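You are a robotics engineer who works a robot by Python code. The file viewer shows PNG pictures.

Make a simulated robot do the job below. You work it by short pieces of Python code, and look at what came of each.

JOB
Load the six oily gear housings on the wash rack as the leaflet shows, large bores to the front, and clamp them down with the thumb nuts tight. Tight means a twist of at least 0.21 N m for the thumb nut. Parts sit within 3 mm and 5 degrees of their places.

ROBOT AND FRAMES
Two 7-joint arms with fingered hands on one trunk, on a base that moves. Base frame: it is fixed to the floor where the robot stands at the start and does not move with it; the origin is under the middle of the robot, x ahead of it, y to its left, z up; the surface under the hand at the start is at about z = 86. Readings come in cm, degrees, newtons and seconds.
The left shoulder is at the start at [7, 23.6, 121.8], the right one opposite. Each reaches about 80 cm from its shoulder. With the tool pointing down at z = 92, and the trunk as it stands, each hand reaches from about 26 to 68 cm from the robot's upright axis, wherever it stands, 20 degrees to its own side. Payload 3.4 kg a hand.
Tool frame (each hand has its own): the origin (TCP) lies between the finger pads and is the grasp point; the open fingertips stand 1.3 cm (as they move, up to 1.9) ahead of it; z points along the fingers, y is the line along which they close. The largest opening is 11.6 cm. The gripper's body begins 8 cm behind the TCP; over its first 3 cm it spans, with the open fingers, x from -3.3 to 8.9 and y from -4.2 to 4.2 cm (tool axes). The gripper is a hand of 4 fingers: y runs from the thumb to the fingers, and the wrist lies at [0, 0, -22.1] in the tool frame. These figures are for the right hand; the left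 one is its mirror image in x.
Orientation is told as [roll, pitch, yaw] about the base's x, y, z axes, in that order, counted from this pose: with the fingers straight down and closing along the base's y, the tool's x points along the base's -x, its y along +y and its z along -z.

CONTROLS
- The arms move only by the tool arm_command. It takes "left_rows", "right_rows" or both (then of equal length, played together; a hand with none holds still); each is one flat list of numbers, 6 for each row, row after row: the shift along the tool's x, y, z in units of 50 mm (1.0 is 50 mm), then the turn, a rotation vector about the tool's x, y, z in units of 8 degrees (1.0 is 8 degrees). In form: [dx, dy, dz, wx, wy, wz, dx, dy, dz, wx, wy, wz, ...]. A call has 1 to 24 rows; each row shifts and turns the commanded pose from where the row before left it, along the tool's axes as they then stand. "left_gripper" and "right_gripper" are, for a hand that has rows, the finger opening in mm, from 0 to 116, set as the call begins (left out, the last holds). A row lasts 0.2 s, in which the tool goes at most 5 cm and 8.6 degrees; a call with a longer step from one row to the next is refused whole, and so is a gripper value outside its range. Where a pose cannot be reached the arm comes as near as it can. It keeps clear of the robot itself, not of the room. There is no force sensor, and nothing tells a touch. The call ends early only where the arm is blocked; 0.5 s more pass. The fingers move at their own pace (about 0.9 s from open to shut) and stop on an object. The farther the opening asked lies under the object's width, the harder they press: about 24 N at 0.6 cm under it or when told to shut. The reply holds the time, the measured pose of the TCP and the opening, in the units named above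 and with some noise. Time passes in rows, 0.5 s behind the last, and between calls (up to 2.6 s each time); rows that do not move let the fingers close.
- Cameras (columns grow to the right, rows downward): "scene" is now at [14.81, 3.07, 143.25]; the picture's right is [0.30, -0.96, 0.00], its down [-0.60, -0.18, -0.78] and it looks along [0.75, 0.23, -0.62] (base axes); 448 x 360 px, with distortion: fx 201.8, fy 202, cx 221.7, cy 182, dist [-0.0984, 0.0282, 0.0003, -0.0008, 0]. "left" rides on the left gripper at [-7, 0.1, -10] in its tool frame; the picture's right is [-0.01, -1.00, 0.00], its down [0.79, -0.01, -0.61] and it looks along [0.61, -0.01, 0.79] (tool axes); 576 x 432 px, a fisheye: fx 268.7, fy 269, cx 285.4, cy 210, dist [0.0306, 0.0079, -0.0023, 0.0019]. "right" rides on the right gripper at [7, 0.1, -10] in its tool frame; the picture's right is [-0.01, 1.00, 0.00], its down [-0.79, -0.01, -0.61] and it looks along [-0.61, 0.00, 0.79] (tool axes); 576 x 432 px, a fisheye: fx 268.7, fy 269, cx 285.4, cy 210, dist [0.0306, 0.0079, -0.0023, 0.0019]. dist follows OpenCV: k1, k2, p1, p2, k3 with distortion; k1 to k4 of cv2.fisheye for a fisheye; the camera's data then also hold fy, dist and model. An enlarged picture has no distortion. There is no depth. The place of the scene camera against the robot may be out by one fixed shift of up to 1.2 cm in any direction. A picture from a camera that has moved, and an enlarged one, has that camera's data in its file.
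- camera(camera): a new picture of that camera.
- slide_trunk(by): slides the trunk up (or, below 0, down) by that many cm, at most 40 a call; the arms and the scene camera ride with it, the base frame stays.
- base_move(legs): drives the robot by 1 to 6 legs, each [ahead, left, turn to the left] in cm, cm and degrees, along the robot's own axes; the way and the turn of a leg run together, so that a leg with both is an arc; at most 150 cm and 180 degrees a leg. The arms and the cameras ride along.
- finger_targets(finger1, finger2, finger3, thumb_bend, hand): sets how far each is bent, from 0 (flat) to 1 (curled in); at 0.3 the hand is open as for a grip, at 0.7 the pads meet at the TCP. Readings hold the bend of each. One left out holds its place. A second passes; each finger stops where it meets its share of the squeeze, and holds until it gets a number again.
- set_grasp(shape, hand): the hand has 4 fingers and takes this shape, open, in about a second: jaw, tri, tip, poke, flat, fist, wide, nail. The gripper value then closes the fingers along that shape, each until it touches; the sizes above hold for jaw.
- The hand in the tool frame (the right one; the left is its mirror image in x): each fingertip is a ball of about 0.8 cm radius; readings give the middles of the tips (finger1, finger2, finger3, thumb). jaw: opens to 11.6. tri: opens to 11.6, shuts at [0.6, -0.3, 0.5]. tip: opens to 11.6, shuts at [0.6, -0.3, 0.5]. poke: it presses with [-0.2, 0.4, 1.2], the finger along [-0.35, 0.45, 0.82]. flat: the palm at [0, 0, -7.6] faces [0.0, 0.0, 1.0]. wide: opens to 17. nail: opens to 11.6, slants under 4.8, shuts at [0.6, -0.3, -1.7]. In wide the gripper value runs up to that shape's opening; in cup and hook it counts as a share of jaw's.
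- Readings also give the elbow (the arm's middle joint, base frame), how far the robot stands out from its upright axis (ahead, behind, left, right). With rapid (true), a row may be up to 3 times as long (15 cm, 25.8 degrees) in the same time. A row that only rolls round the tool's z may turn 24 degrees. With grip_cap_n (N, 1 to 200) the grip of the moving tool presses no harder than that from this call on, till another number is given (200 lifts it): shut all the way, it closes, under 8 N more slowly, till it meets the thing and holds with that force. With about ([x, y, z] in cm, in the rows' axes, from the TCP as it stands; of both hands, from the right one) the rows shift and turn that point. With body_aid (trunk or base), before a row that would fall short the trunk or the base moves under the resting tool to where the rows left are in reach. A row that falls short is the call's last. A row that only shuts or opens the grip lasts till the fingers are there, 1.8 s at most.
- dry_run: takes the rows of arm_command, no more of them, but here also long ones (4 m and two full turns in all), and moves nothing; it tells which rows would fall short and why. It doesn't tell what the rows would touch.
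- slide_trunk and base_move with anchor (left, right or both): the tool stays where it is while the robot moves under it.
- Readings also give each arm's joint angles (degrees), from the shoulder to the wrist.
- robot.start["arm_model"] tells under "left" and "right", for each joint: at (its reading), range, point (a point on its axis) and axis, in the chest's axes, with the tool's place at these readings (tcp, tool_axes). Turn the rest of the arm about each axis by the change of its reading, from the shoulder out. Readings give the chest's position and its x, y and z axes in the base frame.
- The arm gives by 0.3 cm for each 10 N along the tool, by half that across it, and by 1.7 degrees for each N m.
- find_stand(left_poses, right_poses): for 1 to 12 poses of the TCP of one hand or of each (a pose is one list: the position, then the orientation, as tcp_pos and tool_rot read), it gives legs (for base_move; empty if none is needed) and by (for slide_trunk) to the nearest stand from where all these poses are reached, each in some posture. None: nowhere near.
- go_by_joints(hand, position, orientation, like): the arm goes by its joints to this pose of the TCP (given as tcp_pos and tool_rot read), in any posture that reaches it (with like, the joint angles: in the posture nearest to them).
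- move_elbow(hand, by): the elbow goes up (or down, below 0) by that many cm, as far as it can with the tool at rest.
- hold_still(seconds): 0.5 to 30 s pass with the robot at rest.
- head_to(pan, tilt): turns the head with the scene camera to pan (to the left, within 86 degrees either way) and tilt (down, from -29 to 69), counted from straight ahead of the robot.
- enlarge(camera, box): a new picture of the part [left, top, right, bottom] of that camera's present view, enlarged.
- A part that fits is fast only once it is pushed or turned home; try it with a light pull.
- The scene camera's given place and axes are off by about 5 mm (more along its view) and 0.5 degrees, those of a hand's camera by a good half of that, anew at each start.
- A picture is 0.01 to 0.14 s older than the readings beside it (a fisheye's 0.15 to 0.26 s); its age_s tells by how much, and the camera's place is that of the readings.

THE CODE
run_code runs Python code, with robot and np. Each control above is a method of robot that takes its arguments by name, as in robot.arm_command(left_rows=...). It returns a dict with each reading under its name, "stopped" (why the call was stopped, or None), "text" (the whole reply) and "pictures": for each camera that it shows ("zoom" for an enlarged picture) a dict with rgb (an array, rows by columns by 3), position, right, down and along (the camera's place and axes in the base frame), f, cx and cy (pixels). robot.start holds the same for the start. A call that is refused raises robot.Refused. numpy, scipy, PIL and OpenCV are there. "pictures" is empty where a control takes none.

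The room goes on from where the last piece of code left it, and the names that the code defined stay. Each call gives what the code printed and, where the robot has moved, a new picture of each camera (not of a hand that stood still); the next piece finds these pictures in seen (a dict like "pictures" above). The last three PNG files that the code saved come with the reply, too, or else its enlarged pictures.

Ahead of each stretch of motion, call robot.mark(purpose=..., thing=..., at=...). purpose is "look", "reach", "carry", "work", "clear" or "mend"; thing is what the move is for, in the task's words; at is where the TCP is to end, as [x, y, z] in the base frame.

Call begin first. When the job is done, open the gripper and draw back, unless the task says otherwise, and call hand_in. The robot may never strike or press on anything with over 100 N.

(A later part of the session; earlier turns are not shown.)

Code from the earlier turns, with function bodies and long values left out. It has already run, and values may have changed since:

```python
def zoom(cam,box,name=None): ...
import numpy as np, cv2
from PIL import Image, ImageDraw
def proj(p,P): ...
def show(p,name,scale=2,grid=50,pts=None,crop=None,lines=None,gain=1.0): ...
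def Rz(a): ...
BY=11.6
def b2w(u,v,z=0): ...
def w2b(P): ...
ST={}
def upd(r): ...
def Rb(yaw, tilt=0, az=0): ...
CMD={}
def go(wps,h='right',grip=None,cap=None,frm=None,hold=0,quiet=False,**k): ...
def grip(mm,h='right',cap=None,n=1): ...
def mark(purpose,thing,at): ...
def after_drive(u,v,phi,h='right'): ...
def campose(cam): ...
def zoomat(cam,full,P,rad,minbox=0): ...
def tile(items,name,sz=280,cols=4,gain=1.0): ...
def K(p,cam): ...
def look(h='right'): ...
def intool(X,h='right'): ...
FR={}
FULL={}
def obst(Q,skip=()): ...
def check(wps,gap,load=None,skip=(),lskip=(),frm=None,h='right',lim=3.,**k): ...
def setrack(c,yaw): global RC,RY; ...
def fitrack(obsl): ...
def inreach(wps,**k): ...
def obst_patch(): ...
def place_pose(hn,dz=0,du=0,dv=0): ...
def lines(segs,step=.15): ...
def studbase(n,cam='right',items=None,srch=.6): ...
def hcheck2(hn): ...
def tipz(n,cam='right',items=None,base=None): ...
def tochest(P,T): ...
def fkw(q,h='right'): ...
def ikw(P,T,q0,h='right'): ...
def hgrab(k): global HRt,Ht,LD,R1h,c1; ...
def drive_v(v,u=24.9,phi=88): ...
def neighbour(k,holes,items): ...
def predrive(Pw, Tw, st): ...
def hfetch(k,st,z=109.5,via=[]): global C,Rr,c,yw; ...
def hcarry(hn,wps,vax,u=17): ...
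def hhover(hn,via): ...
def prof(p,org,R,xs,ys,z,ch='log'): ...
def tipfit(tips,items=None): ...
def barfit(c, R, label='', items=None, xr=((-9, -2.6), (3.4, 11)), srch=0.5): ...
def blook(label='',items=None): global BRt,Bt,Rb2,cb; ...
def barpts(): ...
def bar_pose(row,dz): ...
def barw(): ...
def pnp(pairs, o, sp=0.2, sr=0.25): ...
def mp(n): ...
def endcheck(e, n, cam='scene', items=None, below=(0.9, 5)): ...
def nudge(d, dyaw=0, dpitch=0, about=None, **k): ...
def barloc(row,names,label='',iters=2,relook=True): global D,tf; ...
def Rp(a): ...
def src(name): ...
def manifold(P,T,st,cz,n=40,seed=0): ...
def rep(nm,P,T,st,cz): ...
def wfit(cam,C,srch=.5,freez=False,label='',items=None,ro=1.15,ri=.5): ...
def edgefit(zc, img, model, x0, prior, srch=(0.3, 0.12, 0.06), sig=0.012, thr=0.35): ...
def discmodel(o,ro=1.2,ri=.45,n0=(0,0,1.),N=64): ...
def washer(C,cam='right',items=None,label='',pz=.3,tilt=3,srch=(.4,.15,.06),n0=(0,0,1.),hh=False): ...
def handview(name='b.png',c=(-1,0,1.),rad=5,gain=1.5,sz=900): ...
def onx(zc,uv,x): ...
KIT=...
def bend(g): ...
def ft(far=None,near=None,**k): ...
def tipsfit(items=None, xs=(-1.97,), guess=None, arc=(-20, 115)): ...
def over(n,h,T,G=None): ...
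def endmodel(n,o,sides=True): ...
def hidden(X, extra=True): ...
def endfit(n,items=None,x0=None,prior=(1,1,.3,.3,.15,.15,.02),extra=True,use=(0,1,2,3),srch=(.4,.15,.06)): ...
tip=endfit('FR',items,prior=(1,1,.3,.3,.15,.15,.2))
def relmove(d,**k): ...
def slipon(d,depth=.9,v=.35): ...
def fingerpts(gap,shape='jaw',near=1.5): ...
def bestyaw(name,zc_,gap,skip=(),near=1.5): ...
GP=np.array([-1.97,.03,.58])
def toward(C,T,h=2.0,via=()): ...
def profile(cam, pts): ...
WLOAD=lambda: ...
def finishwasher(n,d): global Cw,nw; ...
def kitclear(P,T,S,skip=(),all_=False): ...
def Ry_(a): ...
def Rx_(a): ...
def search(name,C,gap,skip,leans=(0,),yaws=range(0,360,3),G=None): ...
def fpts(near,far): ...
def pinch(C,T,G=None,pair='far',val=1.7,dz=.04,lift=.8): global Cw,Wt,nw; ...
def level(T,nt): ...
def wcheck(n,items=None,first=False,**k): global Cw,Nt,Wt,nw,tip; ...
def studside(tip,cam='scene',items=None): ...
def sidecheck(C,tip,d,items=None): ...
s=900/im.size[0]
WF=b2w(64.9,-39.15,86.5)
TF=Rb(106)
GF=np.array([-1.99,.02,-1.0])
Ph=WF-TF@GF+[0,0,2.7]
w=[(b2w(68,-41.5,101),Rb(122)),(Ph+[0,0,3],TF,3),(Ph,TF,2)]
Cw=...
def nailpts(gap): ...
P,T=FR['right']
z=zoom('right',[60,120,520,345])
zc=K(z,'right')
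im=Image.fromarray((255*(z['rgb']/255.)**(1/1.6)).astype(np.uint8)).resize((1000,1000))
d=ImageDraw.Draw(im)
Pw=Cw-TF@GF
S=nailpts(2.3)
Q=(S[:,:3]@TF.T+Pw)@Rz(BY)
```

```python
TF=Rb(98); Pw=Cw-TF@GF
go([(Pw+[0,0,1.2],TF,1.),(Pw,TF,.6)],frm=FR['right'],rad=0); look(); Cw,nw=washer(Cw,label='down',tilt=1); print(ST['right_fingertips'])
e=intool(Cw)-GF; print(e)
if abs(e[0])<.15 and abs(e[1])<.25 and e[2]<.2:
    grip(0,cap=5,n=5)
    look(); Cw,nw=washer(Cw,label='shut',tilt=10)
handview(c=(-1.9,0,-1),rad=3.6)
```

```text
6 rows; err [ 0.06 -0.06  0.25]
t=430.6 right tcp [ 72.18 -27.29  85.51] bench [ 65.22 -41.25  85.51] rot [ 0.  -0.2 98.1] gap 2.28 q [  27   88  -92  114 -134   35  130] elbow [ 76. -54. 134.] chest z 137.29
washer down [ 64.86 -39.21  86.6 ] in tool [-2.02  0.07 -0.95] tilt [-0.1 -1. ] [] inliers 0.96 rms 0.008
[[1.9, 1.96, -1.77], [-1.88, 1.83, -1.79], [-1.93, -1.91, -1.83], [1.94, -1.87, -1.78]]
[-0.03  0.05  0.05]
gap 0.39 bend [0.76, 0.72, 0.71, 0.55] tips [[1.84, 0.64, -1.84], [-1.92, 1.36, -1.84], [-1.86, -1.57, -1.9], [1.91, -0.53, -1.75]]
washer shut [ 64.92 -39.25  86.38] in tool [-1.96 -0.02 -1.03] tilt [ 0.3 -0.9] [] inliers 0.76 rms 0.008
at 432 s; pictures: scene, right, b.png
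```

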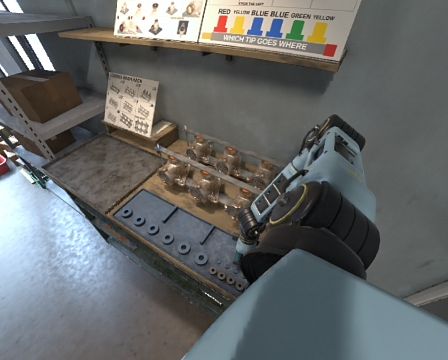

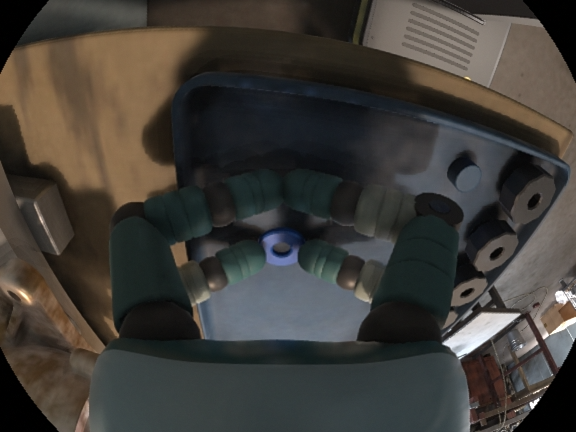

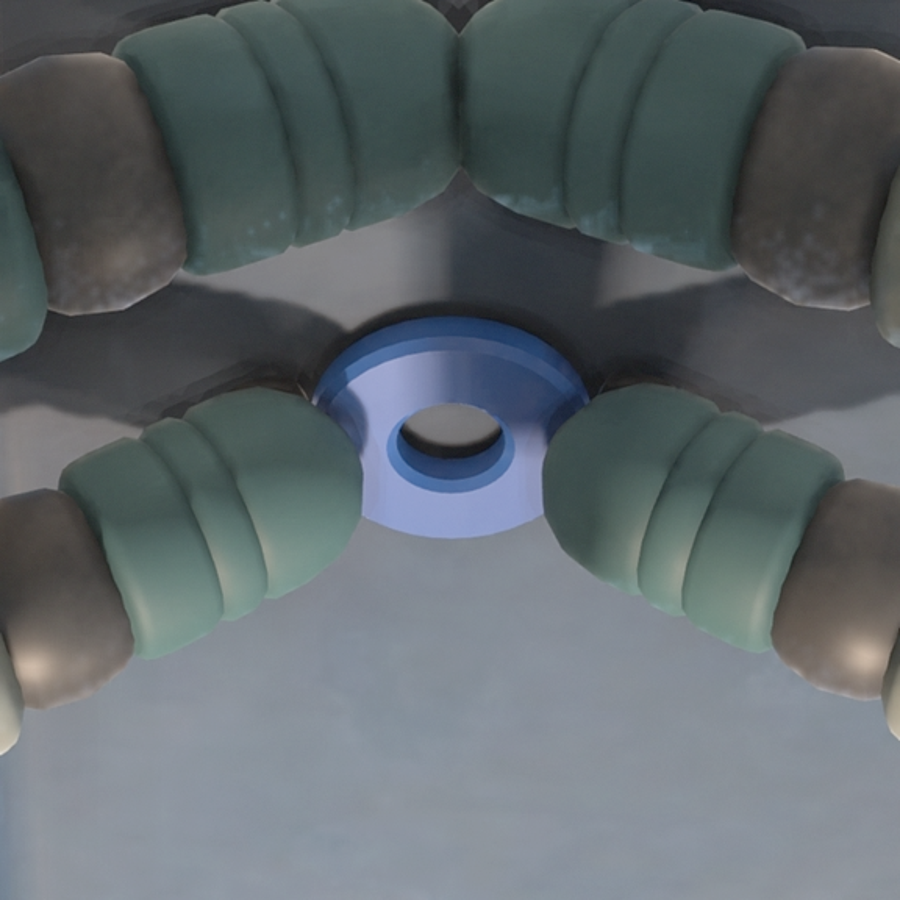

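```python
Wt=intool(Cw)+[0,0,.09]; P0=CMD['right'][0]; Tr=Rb(156); R2=b2w(57.56,-37.84,87.02)
Pr=R2+[0,0,.15+.55]-Tr@Wt
mark('mend','washer',Pr)
go([(P0+[0,0,1.45],TF,.4),(Pr,Tr,.9)],frm=CMD['right'],w=5,rad=.8)
look(); P,T=FR['right']; Cw,nw=washer(P+T@Wt,label='held',tilt=10); print(ST['right_fingertips']); handview(c=(-1.9,0,-.5),rad=4.6)
```

```text
17 rows; err [-0.1  -0.03 -0.  ]
t=436.1 right tcp [ 65.8  -25.97  86.78] bench [ 59.23 -38.67  86.78] rot [ -0.2  -0.1 156.1] gap 0.22 q [  29   82  -89  120 -138   46   80] elbow [ 75. -53. 131.] chest z 137.24
washer held [ 57.5  -37.86  87.75] in tool [-1.97  0.   -0.86] tilt [ 0.7 -0.7] [] inliers 0.72 rms 0.008
[[1.84, 0.64, -1.84], [-1.9, 1.38, -1.81], [-1.85, -1.38, -1.84], [1.91, -0.53, -1.75]]
at 436 s; pictures: scene, right, b.png
```

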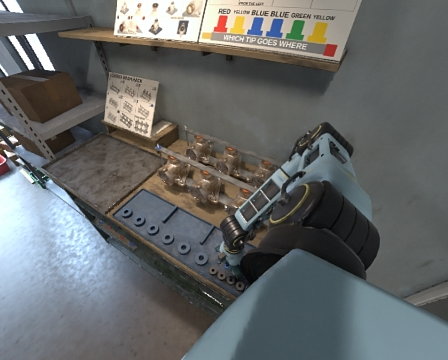

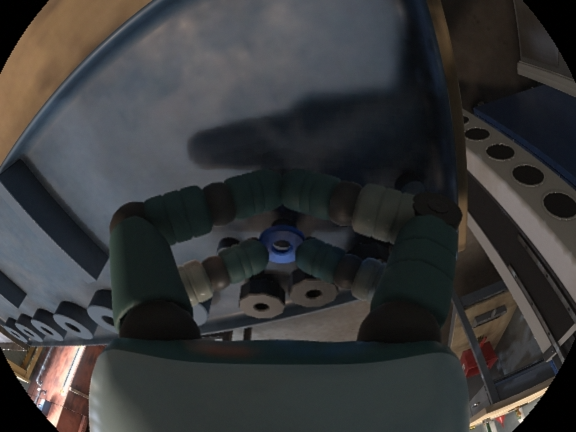

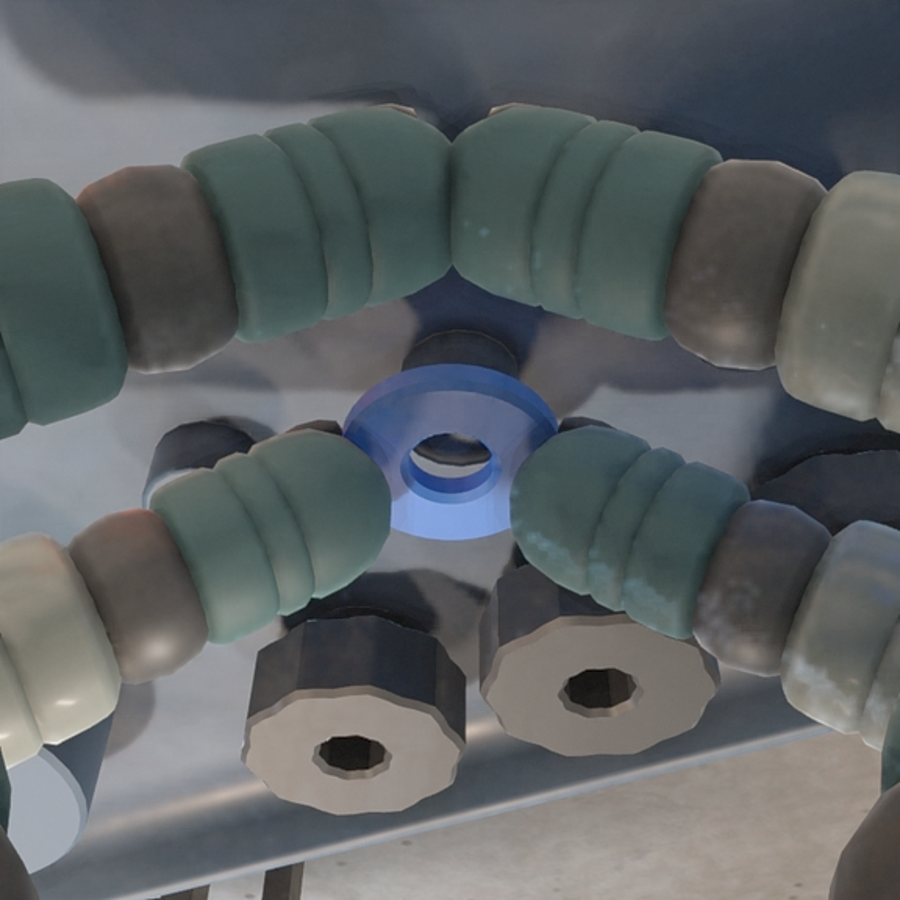

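```python
relmove(Tr@[-.08,.1,0]+[0,0,-.58],v=.3)
mark('mend','washer',CMD['right'][0]+[0,0,4])
grip(30,cap=200,n=2); look(); Cw,nw=washer(R2+[0,0,.15],label='set',tilt=5); handview(c=(-1.9,0,-.5),rad=4.6,name='a.png',sz=600)
if nw[2]>.995 and abs(Cw[2]-87.2)<.3:
    Tw=Rb(150); Ph=Cw-Tw@GP+[0,0,2.0]
    go([(CMD['right'][0]+[0,0,2],None,1.5),(Ph,Tw,2)],frm=CMD['right'],rad=1)
    ft(far=3.1,near=1.5); look(); tp=tipsfit(); Cw,nw=washer(Cw,label='F',tilt=.3); handview()
```

```text
4 rows; err [ 0.04 -0.15  0.24]
t=437.2 right tcp [ 65.84 -26.17  86.44] bench [ 59.23 -38.87  86.44] rot [ -0.3   0.  156.1] gap 0.23 q [  28   81  -89  119 -138   46   80] elbow [ 75. -52. 131.] chest z 137.25
gap 3.05 bend [0.64, 0.63, 0.63, 0.48] tips [[1.91, 2.21, -1.71], [-1.92, 2.29, -1.77], [-1.91, -2.3, -1.81], [1.86, -2.36, -1.82]]
washer set [ 57.47 -38.02  87.3 ] in tool [-1.97 -0.03 -1.  ] tilt [ 0.8 -0.5] [] inliers 0.98 rms 0.008
5 rows; err [ 0.08 -0.11  0.18]
t=440.0 right tcp [ 65.9  -26.39  90.06] bench [ 59.25 -39.1   90.06] rot [ -0.2   0.  150.2] gap 3.05 q [  29   87  -88  127 -136   49   85] elbow [ 75. -53. 134.] chest z 137.24
t=441.4 gap 1.08 bend [0.73, 0.73, 0.73, 0.64] tips [[1.92, 0.64, -0.75], [-1.95, 0.93, -0.88], [-1.83, -0.92, -0.88], [1.84, -1.47, 0.4]] None
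tips [[-1.97, 1.12, -0.87], [-1.97, -0.99, -0.87]] gap 0.52 middle 0.07
washer F [ 57.44 -38.    87.33] in tool [-2.06 -0.06  2.68] tilt [ 0.2 -0.2] [] inliers 0.91 rms 0.005
at 441 s; pictures: scene, right, a.png, b.png
```

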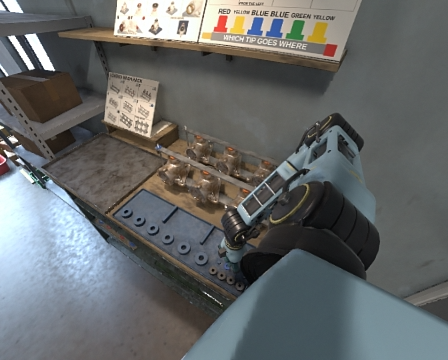

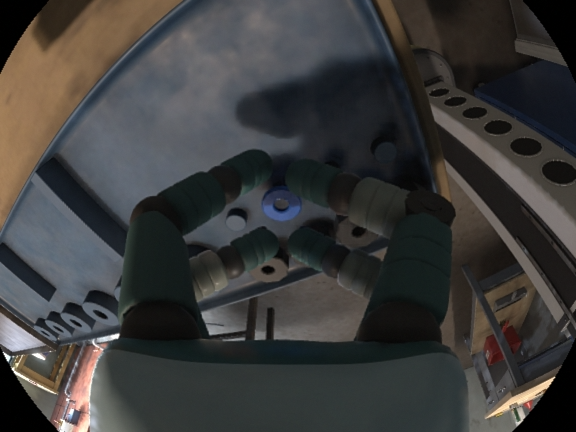

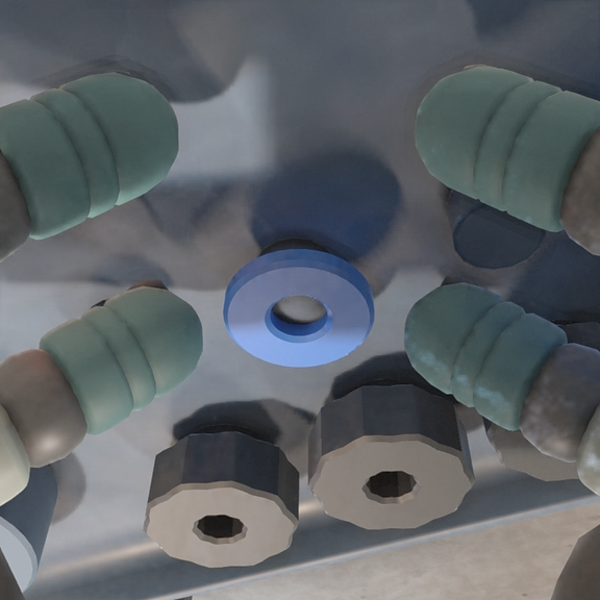

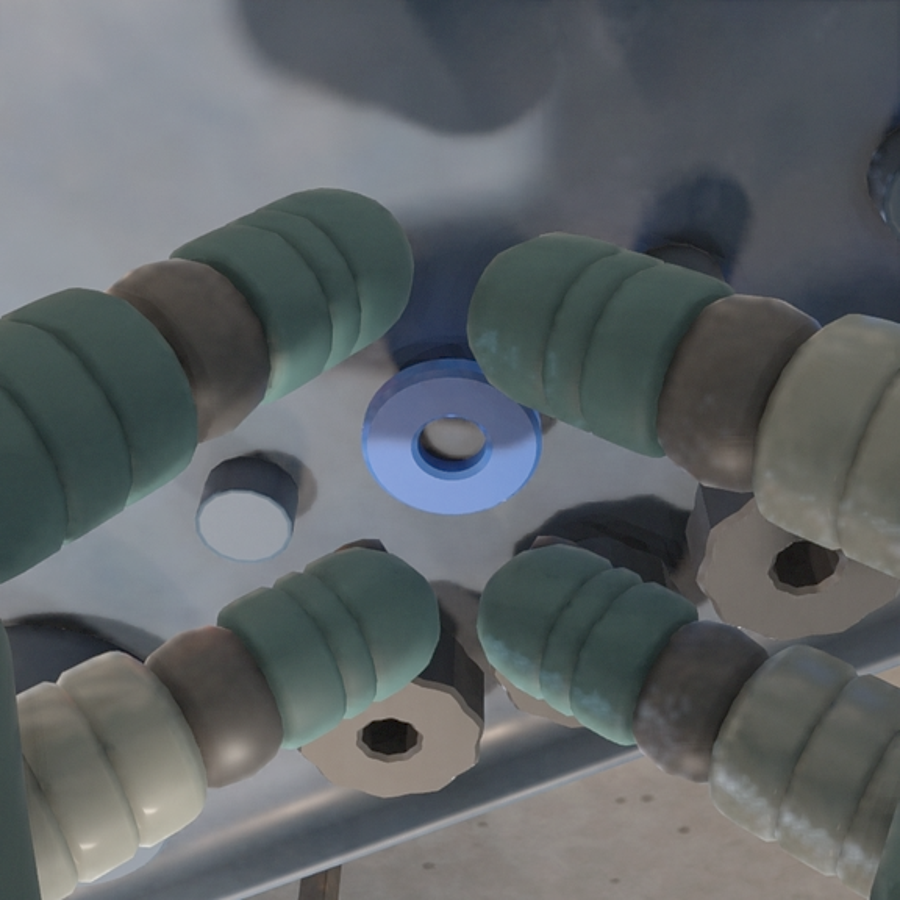

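```python
ft(far=3.1,near=1.5); look(); tp=tipsfit(); print(ST['right_fingertips'])
if not (2.8<tp[0,1]-tp[1,1]-1.6<3.5 and tp[:,2].min()>.5):
    upd(robot.hold_still(seconds=.8)); look(); tp=tipsfit(); print(ST['right_fingertips'])
Cw,nw=washer(Cw,label='F',tilt=.3); handview(sz=600)
```

```text
t=442.8 gap 1.7 bend [0.66, 0.6, 0.6, 0.64] tips [[1.97, 1.53, 0.33], [-1.9, 2.34, 0.42], [-1.9, -2.32, 0.41], [1.84, -1.76, 0.49]] None
tips [[-1.97, 2.08, 0.42], [-1.97, -2.03, 0.4]] gap 2.52 middle 0.03
[[1.97, 1.53, 0.33], [-1.9, 2.34, 0.42], [-1.9, -2.32, 0.41], [1.84, -1.76, 0.49]]
tips [[-1.97, 2.42, 0.58], [-1.97, -2.36, 0.59]] gap 3.18 middle 0.03
[[1.91, 1.64, 0.49], [-1.96, 2.28, 0.36], [-1.93, -2.45, 0.35], [1.84, -1.76, 0.49]]
washer F [ 57.44 -38.    87.33] in tool [-2.06 -0.06  2.68] tilt [ 0.3 -0.2] [] inliers 1.00 rms 0.004
at 444 s; pictures: scene, right, b.png
```

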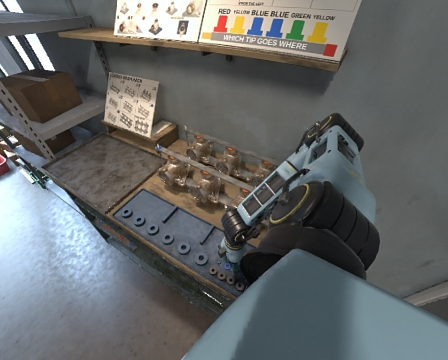

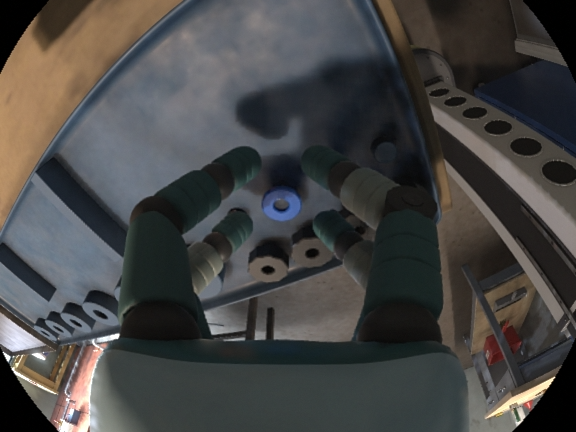

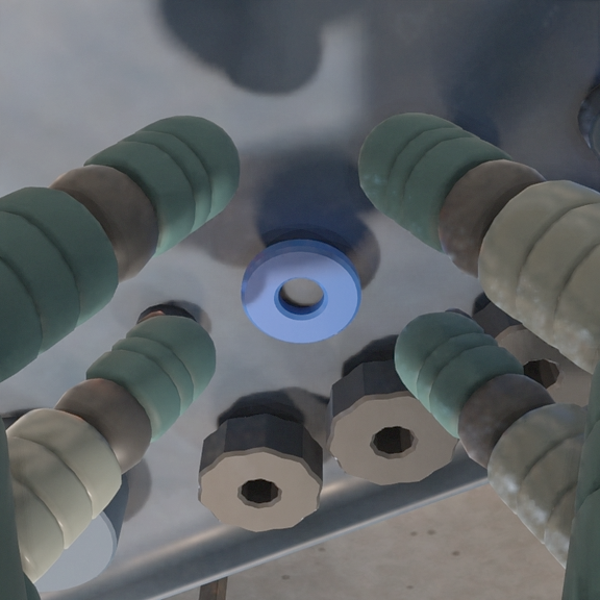

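```python
ok=pinch(Cw,Tw,val=1.65); print(ok)
```

```text
5 rows; err [-0.03 -0.01 -0.09]
t=445.2 right tcp [ 65.75 -26.28  87.86] bench [ 59.12 -38.96  87.86] rot [  0.3  -0.2 150.3] gap 1.84 q [  28   84  -88  122 -136   47   85] elbow [ 75. -53. 132.] chest z 137.24
washer before [ 57.44 -37.87  87.36] in tool [-1.94 -0.01  0.62] tilt [ 0.6 -0.4] [] inliers 1.00 rms 0.006
off: side 0.03 y -0.04 up -0.04
t=446.3 gap 1.84 bend [0.64, 0.63, 0.63, 0.64] tips [[1.91, 1.64, 0.49], [-1.86, 1.67, 0.54], [-1.89, -1.69, 0.62], [1.84, -1.76, 0.49]] None
washer pinched [ 57.35 -38.01  87.33] in tool [-1.92  0.04  0.61] tilt [ 0.3 -0.2] [] inliers 0.80 rms 0.006
4 rows; err [-0.09 -0.09 -0.05]
t=447.5 right tcp [ 65.69 -26.36  88.7 ] bench [ 59.05 -39.03  88.7 ] rot [  0.3  -0.2 150.3] gap 1.84 q [  28   85  -88  124 -136   48   84] elbow [ 75. -53. 133.] chest z 137.24
tips [[-1.97, 1.87, 0.59], [-1.97, -1.82, 0.68]] gap 2.09 middle 0.03
washer lifted [ 57.53 -37.94  87.94] in tool [-1.91  0.03  0.7 ] tilt [1.2 1.2] [] inliers 0.80 rms 0.006
True
at 448 s; pictures: scene, right, b.png
```

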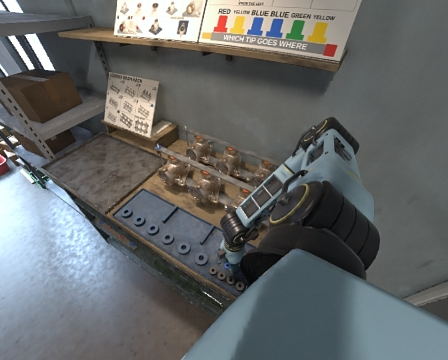

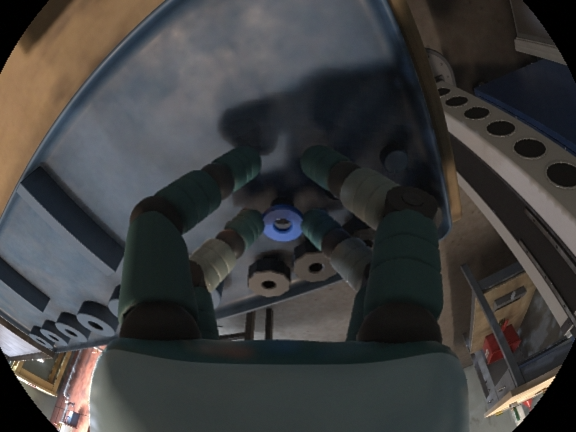

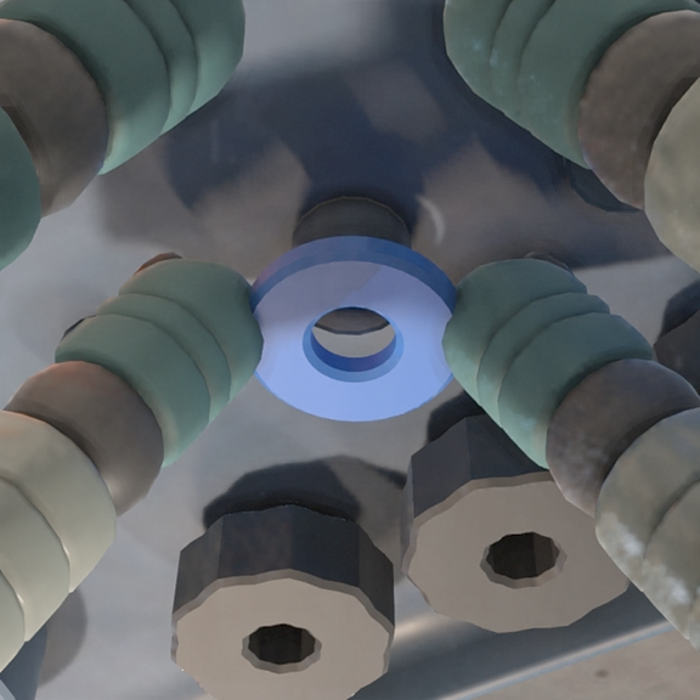

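```python
Nt=FR['right'][1].T@nw; Ts=level(Rb(120),Nt); Ps,_=over('BL',2.7,Ts); st=(24.7,1,88); P0=CMD['right'][0]
w1=[(P0+b2w(.5,0,3.5),None,2),(b2w(66,-39.5,101),Rb(145)),(b2w(75.5,-40,109.3),Rb(135))]
check(w1,2,skip=('kit',),load=WLOAD())
if inreach(w1):
    mark('carry','washer',Ps)
    go(w1,frm=CMD['right'])
    look(); P,T=FR['right']; Cw,nw=washer(P+T@Wt,label='held',tilt=10)
    if np.abs(intool(Cw)-Wt).max()<.2:
        drive_v(st[1],u=st[0]); P,T=FR['right']; Cw,nw=washer(P+T@Wt,label='held',tilt=10)
        w2=[(Ps+b2w(-8,2,.8),Ts),(Ps,Ts,2.5)]; check(w2,2,load=WLOAD()); print(inreach(w2+[(Ps-[0,0,3.7],Ts)]))
```

```text
clearance: {}
dry 10 rows: every row is in reach
10 rows; err [0.09 0.11 0.04]
t=450.0 right tcp [ 82.09 -23.89 109.34] bench [ 75.61 -39.91 109.34] rot [  0.1  -0.1 135.2] gap 1.85 q [ 46 128 -77 126 -82  56  41] elbow [ 71. -65. 148.] chest z 137.35
washer held [ 74.09 -38.13 108.42] in tool [-2.21  0.    0.96] tilt [-1.2  3.7] [] inliers 0.56 rms 0.007
at 450 s; pictures: scene, right, 1368_zoom.png
```

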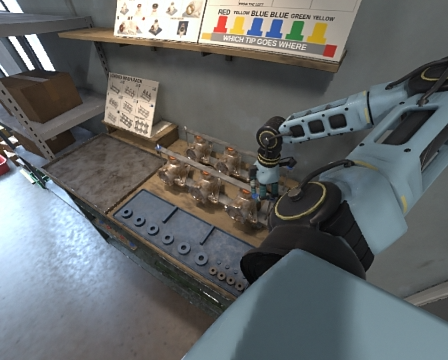

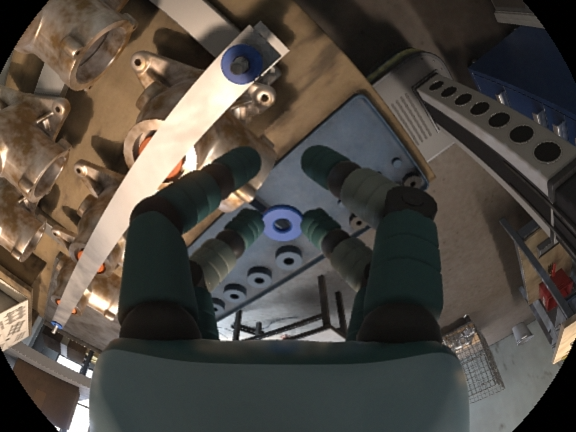

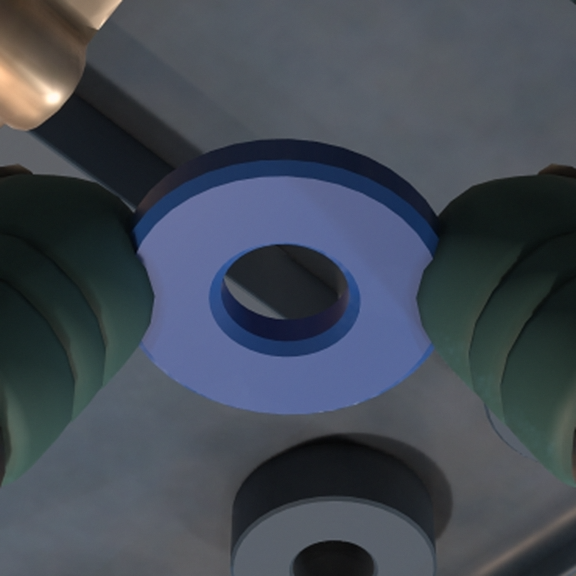

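```python
def washer(C,cam='right',items=None,label='',pz=.3,tilt=3,srch=(.4,.15,.06),n0=(0,0,1.),hh=False):
    z=zoomat(cam,FULL[cam],C,2.0); zc=K(z,cam); a=z['rgb'].astype(float); best=None
    for img in (a[...,2]-a[...,1],100*(a[...,2]-a[...,1])/(a.mean(2)+12)):
        x,g=edgefit(zc,img,discmodel(np.array(zc['position']),n0=n0),np.r_[C,0,0],np.array([1,1,pz,tilt,tilt]),srch)
        if best is None or g['n']-10*g['rms']>best[1]['n']-10*best[1]['rms']: best=(x,g)
    x,g=best
    if items is not None: items.append((z,g,label))
    n=np.array(n0)+np.r_[np.radians(x[3:5]),0]; n/=np.linalg.norm(n)
    print('washer',label,w2b(x[:3]),'in tool',intool(x[:3]) if cam=='right' else '','tilt',np.degrees(w2b(n)[:2]).round(1),'inliers %.2f rms %.3f'%(g['n'],g['rms'])); return x[:3],n
items=[]; Cw,nw=washer(P+T@Wt,label='held',tilt=10,items=items); tile(items,'a.png',sz=450)
```

```text
washer held [ 74.3  -38.35 108.67] in tool [-1.91  0.01  0.71] tilt [1.2 1. ] inliers 0.75 rms 0.008
at 450 s; pictures: a.png
```

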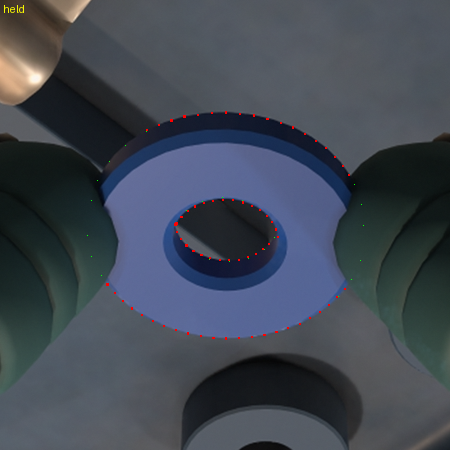

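```python
drive_v(st[1],u=st[0]); P,T=FR['right']; Cw,nw=washer(P+T@Wt,label='held',tilt=10)
w2=[(Ps+b2w(-8,2,.8),Ts),(Ps,Ts,2.5)]; check(w2,2,load=WLOAD())
if np.abs(intool(Cw)-Wt).max()<.2 and inreach(w2+[(Ps-[0,0,3.7],Ts)]):
    go(w2,frm=CMD['right']); items=[]; d=wcheck('BL',items,first=True,srch=(.6,.15,.06)); a_,s_=sidecheck(Cw,tip,d,items); tile(items,'a.png',sz=400,gain=1.2)
```

```text
leg [61.4  2.   0.1] base [24.74  1.37 88.01] odo [23.87, 5.92, 99.7] [24.57  1.    0.  ]
t=454.5 right tcp [ 69.87  36.73 109.21] bench [ 75.83  21.93 109.21] rot [  0.1   0.  135.3] gap 1.85 q [ 46 128 -77 126 -82  56  42] elbow [ 71.  -4. 148.] chest z 137.39
washer held [ 74.5   23.33 108.51] in tool [-1.95  0.01  0.76] tilt [1.4 1. ] inliers 0.81 rms 0.004
clearance: {'hand-studFL': (2.9, [85.0, 18.0, 109.0]), 'hand-studBL': (2.1, [103.0, 11.0, 109.0]), 'hand-B': (2.6, [104.0, 11.0, 108.0]), 'load-studBL': (2.4, [104.0, 11.0, 108.0])}
dry 12 rows: every row is in reach
11 rows; err [-0.04 -0.24 -0.06]
t=457.3 right tcp [ 99.74  31.56 108.38] bench [104.05  10.86 108.38] rot [ -1.3   0.4 120.1] gap 1.85 q [ 57 105 -97  46 -55  68  -9] elbow [ 76.   2. 140.] chest z 137.35
washer held [103.17  12.72 107.66] in tool [-1.91  0.    0.72] tilt [0.  0.5] inliers 0.81 rms 0.005
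BL hole [103.1   12.74 103.1 ] yaw 0.02 stud off [0.06 0.04] h 2.04 tip [103.16  12.77 105.14] in tool [-1.98  0.03  3.24] inl 0.71 rms 0.009
washer minus tip (bench) [ 0.   -0.06  2.52] (tool) [ 0.07 -0.03 -2.52]
washer scene [103.14  12.74 107.66] in tool  tilt [-0.  0.] inliers 0.44 rms 0.013
scene: right of stud 0.03; hand camera says 0.06; dir [ 0.02 -1.    0.  ]
at 457 s; pictures: scene, right, left, a.png
```

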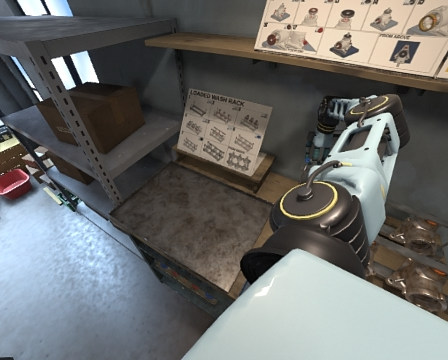

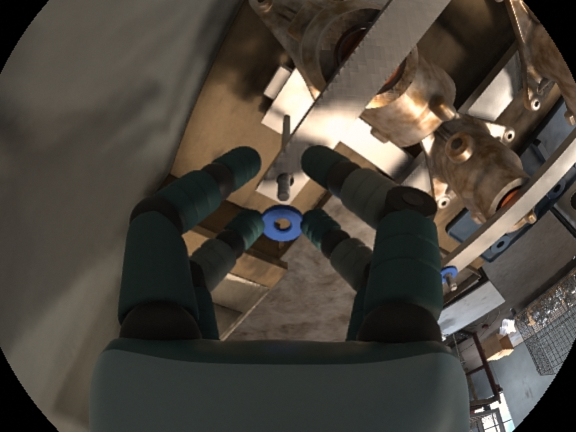

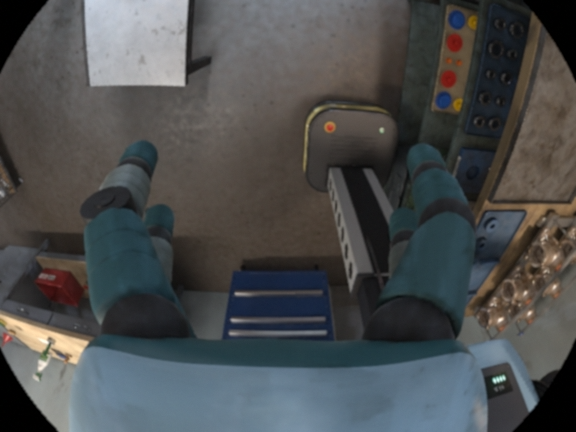

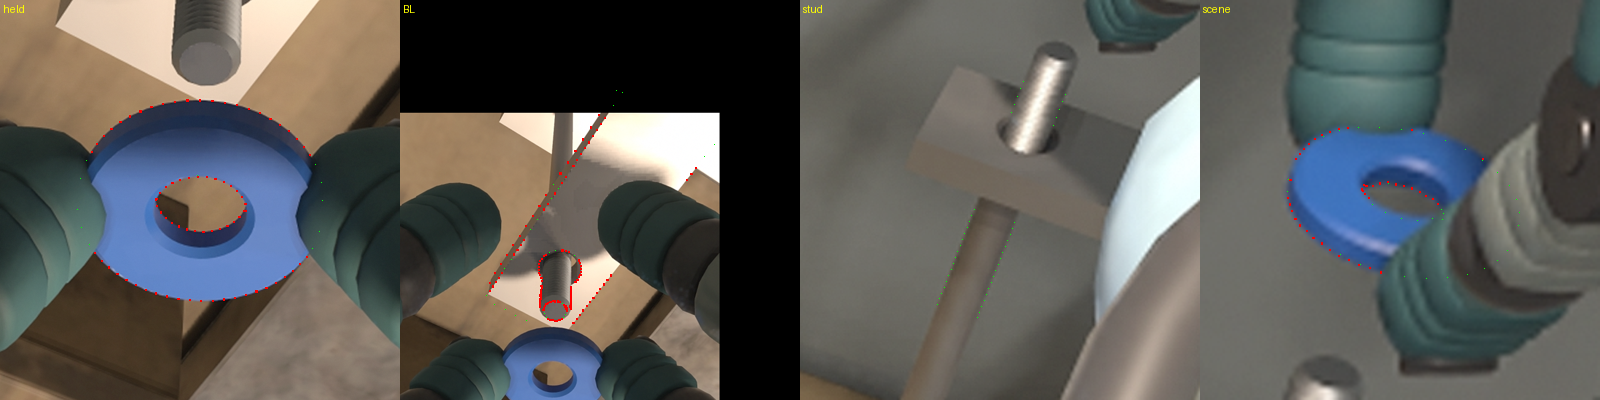

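```python
ok=finishwasher('BL',d); print(ok)
```

```text
4 rows; err [-0.03 -0.12  0.12]
t=458.7 right tcp [ 99.73  31.73 106.54] bench [104.07  11.03 106.54] rot [ -1.4   0.4 119.9] gap 1.85 q [  58  103 -102   44  -51   66  -10] elbow [ 75.   3. 139.] chest z 137.34
washer held [103.11  12.74 105.6 ] in tool [-1.93  0.    0.74] tilt [ 0.2 -0.1] inliers 0.82 rms 0.008
BL hole [103.    12.72 103.01] yaw 0.06 stud off [0.06 0.04] h 2.04 tip [103.06  12.76 105.05] in tool [-1.97  0.05  1.29] inl 0.74 rms 0.010
washer minus tip (bench) [ 0.05 -0.01  0.55] (tool) [ 0.04 -0.05 -0.55]
6 rows; err [-0.11 -0.16 -0.05]
t=461.2 right tcp [ 99.6   31.69 104.91] bench [103.94  11.02 104.91] rot [ -1.4   0.4 120. ] gap 1.85 q [  58  101 -106   43  -48   64  -11] elbow [ 76.   4. 138.] chest z 137.34
washer on [103.07  12.75 104.31] in tool [-1.9  -0.    0.71] tilt [0.1 0. ] inliers 0.57 rms 0.005
True
at 461 s; pictures: scene, right, a.png, b.png
```

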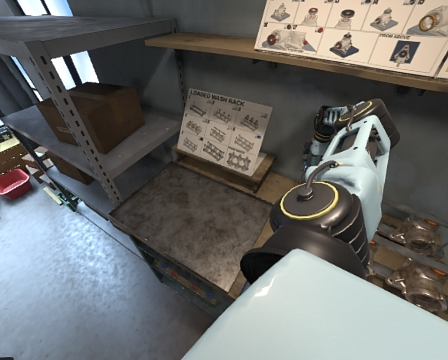

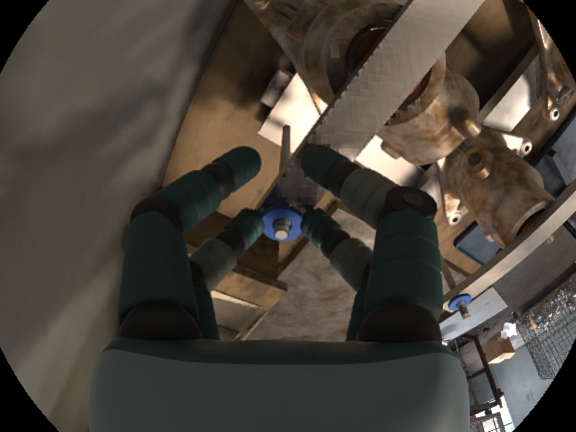

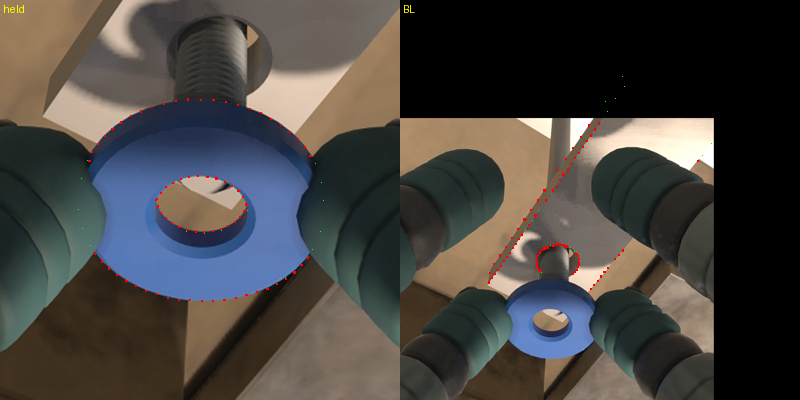

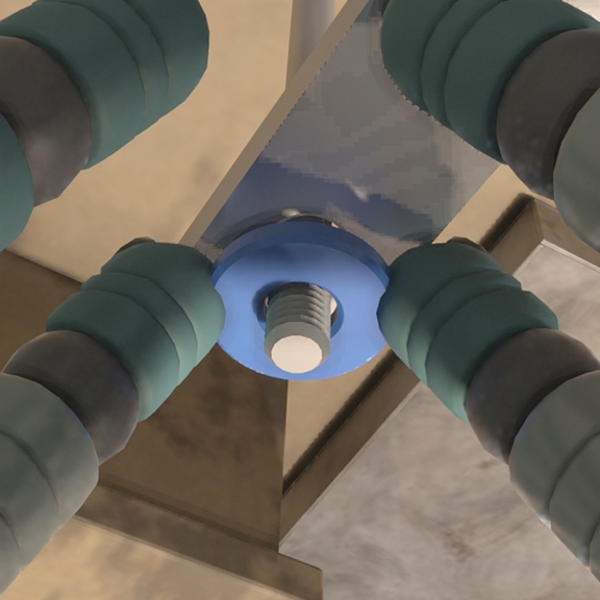

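```python
mark('clear','washer',CMD['right'][0]+[0,0,3.5])
ft(far=3.3); look(); handview(c=(-1.9,0,.9),rad=3.6,sz=500,name='a.png')
z=zoom('scene',[170,88,278,180]); show(z,'b.png',3)
z=zoom('scene',[176,130,236,175]); show(z,'c.png',2.5)
```

```text
t=462.1 gap 1.85 bend [0.64, 0.58, 0.58, 0.64] tips [[1.91, 1.64, 0.49], [-1.92, 2.62, 0.48], [-1.89, -2.65, 0.52], [1.84, -1.76, 0.49]] None
at 462 s; pictures: scene, a.png, b.png, c.png
```

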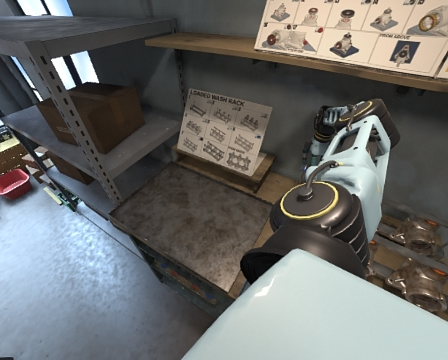

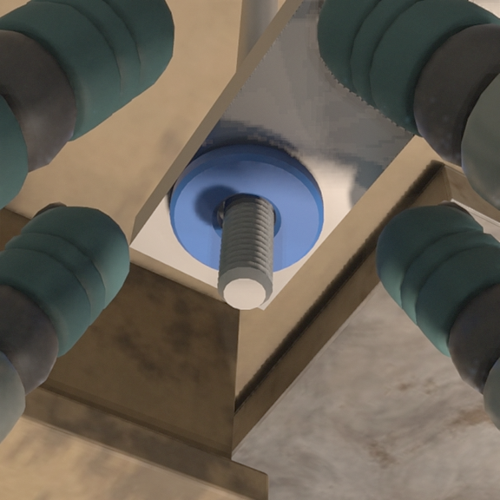

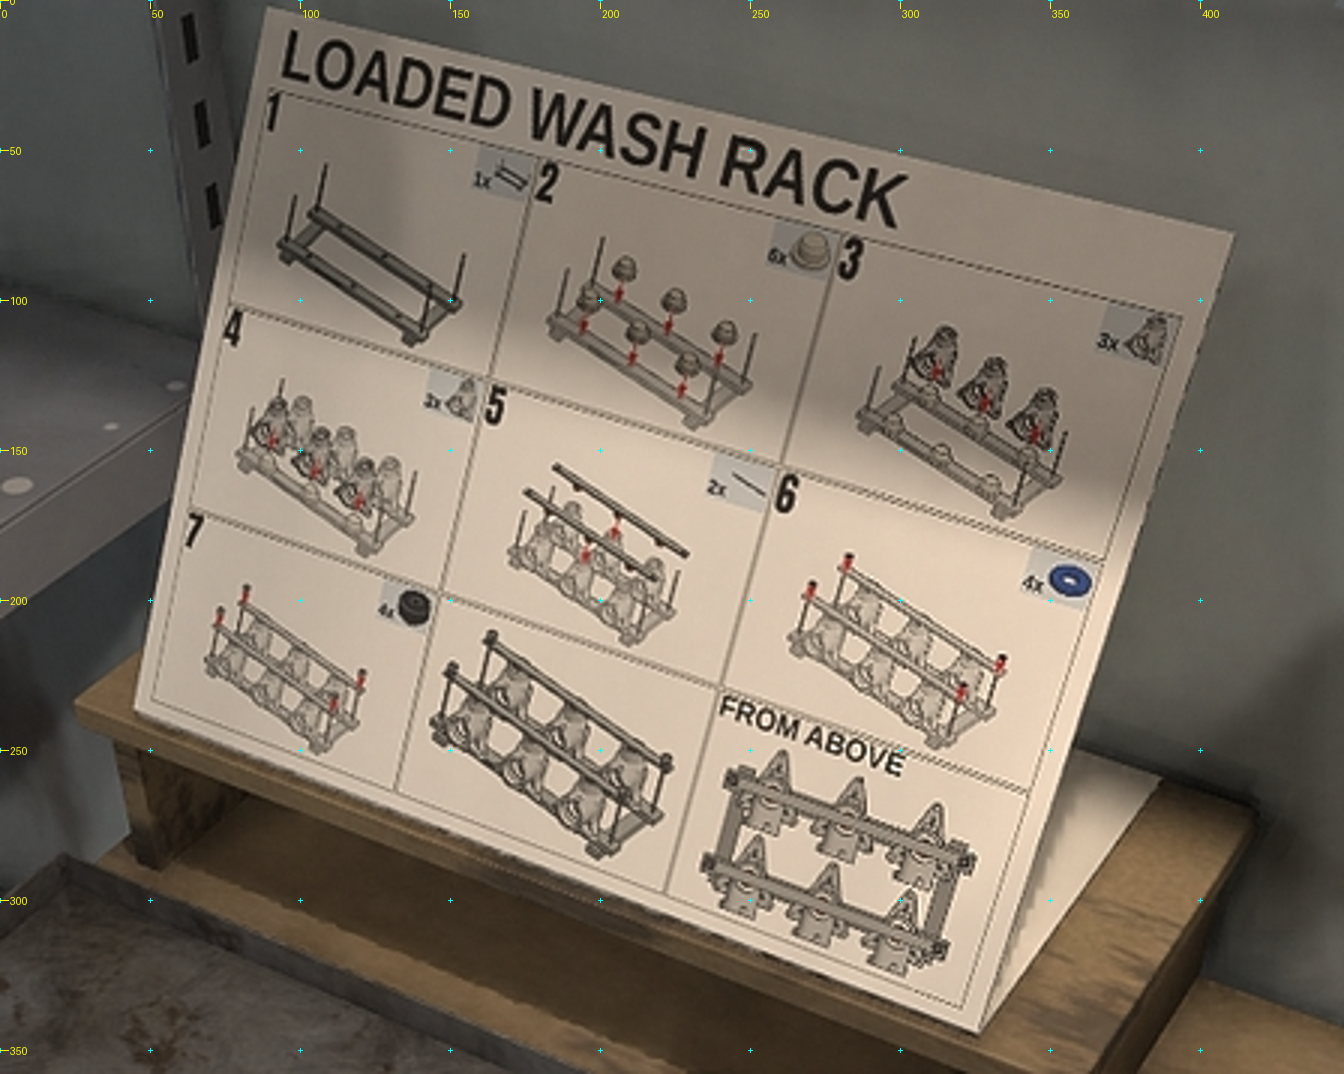

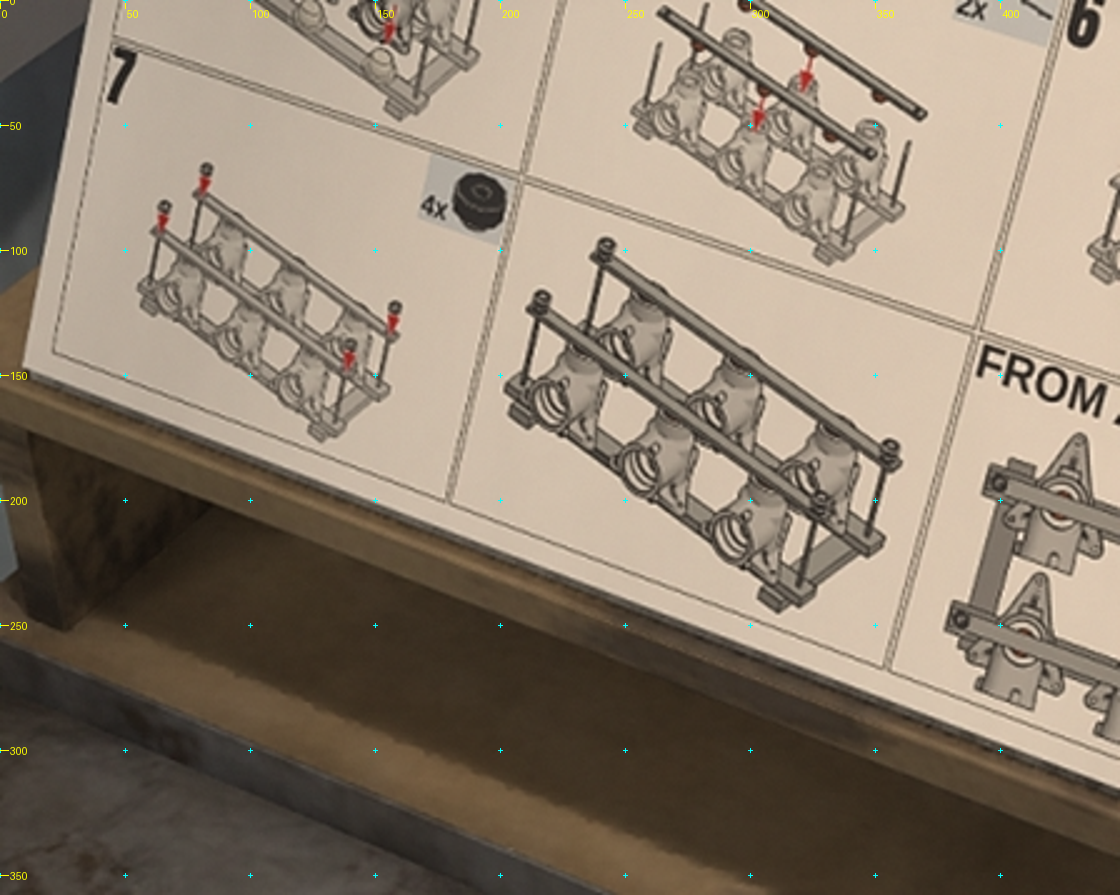

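```python
P0=CMD['right'][0]
w=[(P0+[0,0,3.8],None,2),(b2w(90,19,109.5),Rb(135)),(b2w(74,24,109),Rb(155))]
check(w,3.3)
if inreach(w):
    go(w,frm=CMD['right'])
    mark('reach','thumb nut',after_drive(24.6,-60.5,88))
    drive_v(-60.5,u=24.6)
    r=upd(robot.set_grasp(shape='jaw',hand='right')); print(ST['right_shape'],ST['right_finger_gap'],ST['stands out'])
    look(); FULL['scene']=campose('scene')
    z=zoomat('scene',FULL['scene'],b2w(54,-39.5,87.5),7); show(z,'b.png',2.2,gain=1.3)
```

```text
clearance: {'hand-studBL': (1.2, [104.0, 11.0, 105.0]), 'hand-BL': (2.3, [104.0, 11.0, 105.0]), 'hand-B': (-0.7, [104.0, 11.0, 105.0])}
dry 12 rows: every row is in reach
12 rows; err [-0.24 -0.14  0.11]
t=465.5 right tcp [ 67.42  38.25 109.11] bench [ 73.73  23.91 109.11] rot [ -0.1  -0.3 155. ] gap 1.85 q [ 49 124 -76 128 -85  59  28] elbow [ 73.  -3. 146.] chest z 137.47
leg [-61.8  -2.1  -0. ] base [ 24.62 -60.69  88.01] odo [36.37, -54.83, 99.4] [ 24.6  -61.02   0.  ]
t=469.5 right tcp [ 79.96 -22.5  109.13] bench [ 73.8  -38.12 109.13] rot [ -0.2  -0.3 155. ] gap 1.85 q [ 49 124 -77 127 -85  59  28] elbow [ 72. -65. 146.] chest z 137.56
jaw 11.59 [56.6, 26.3, 53.3, 57.6]
at 470 s; pictures: scene, right, left, b.png
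```

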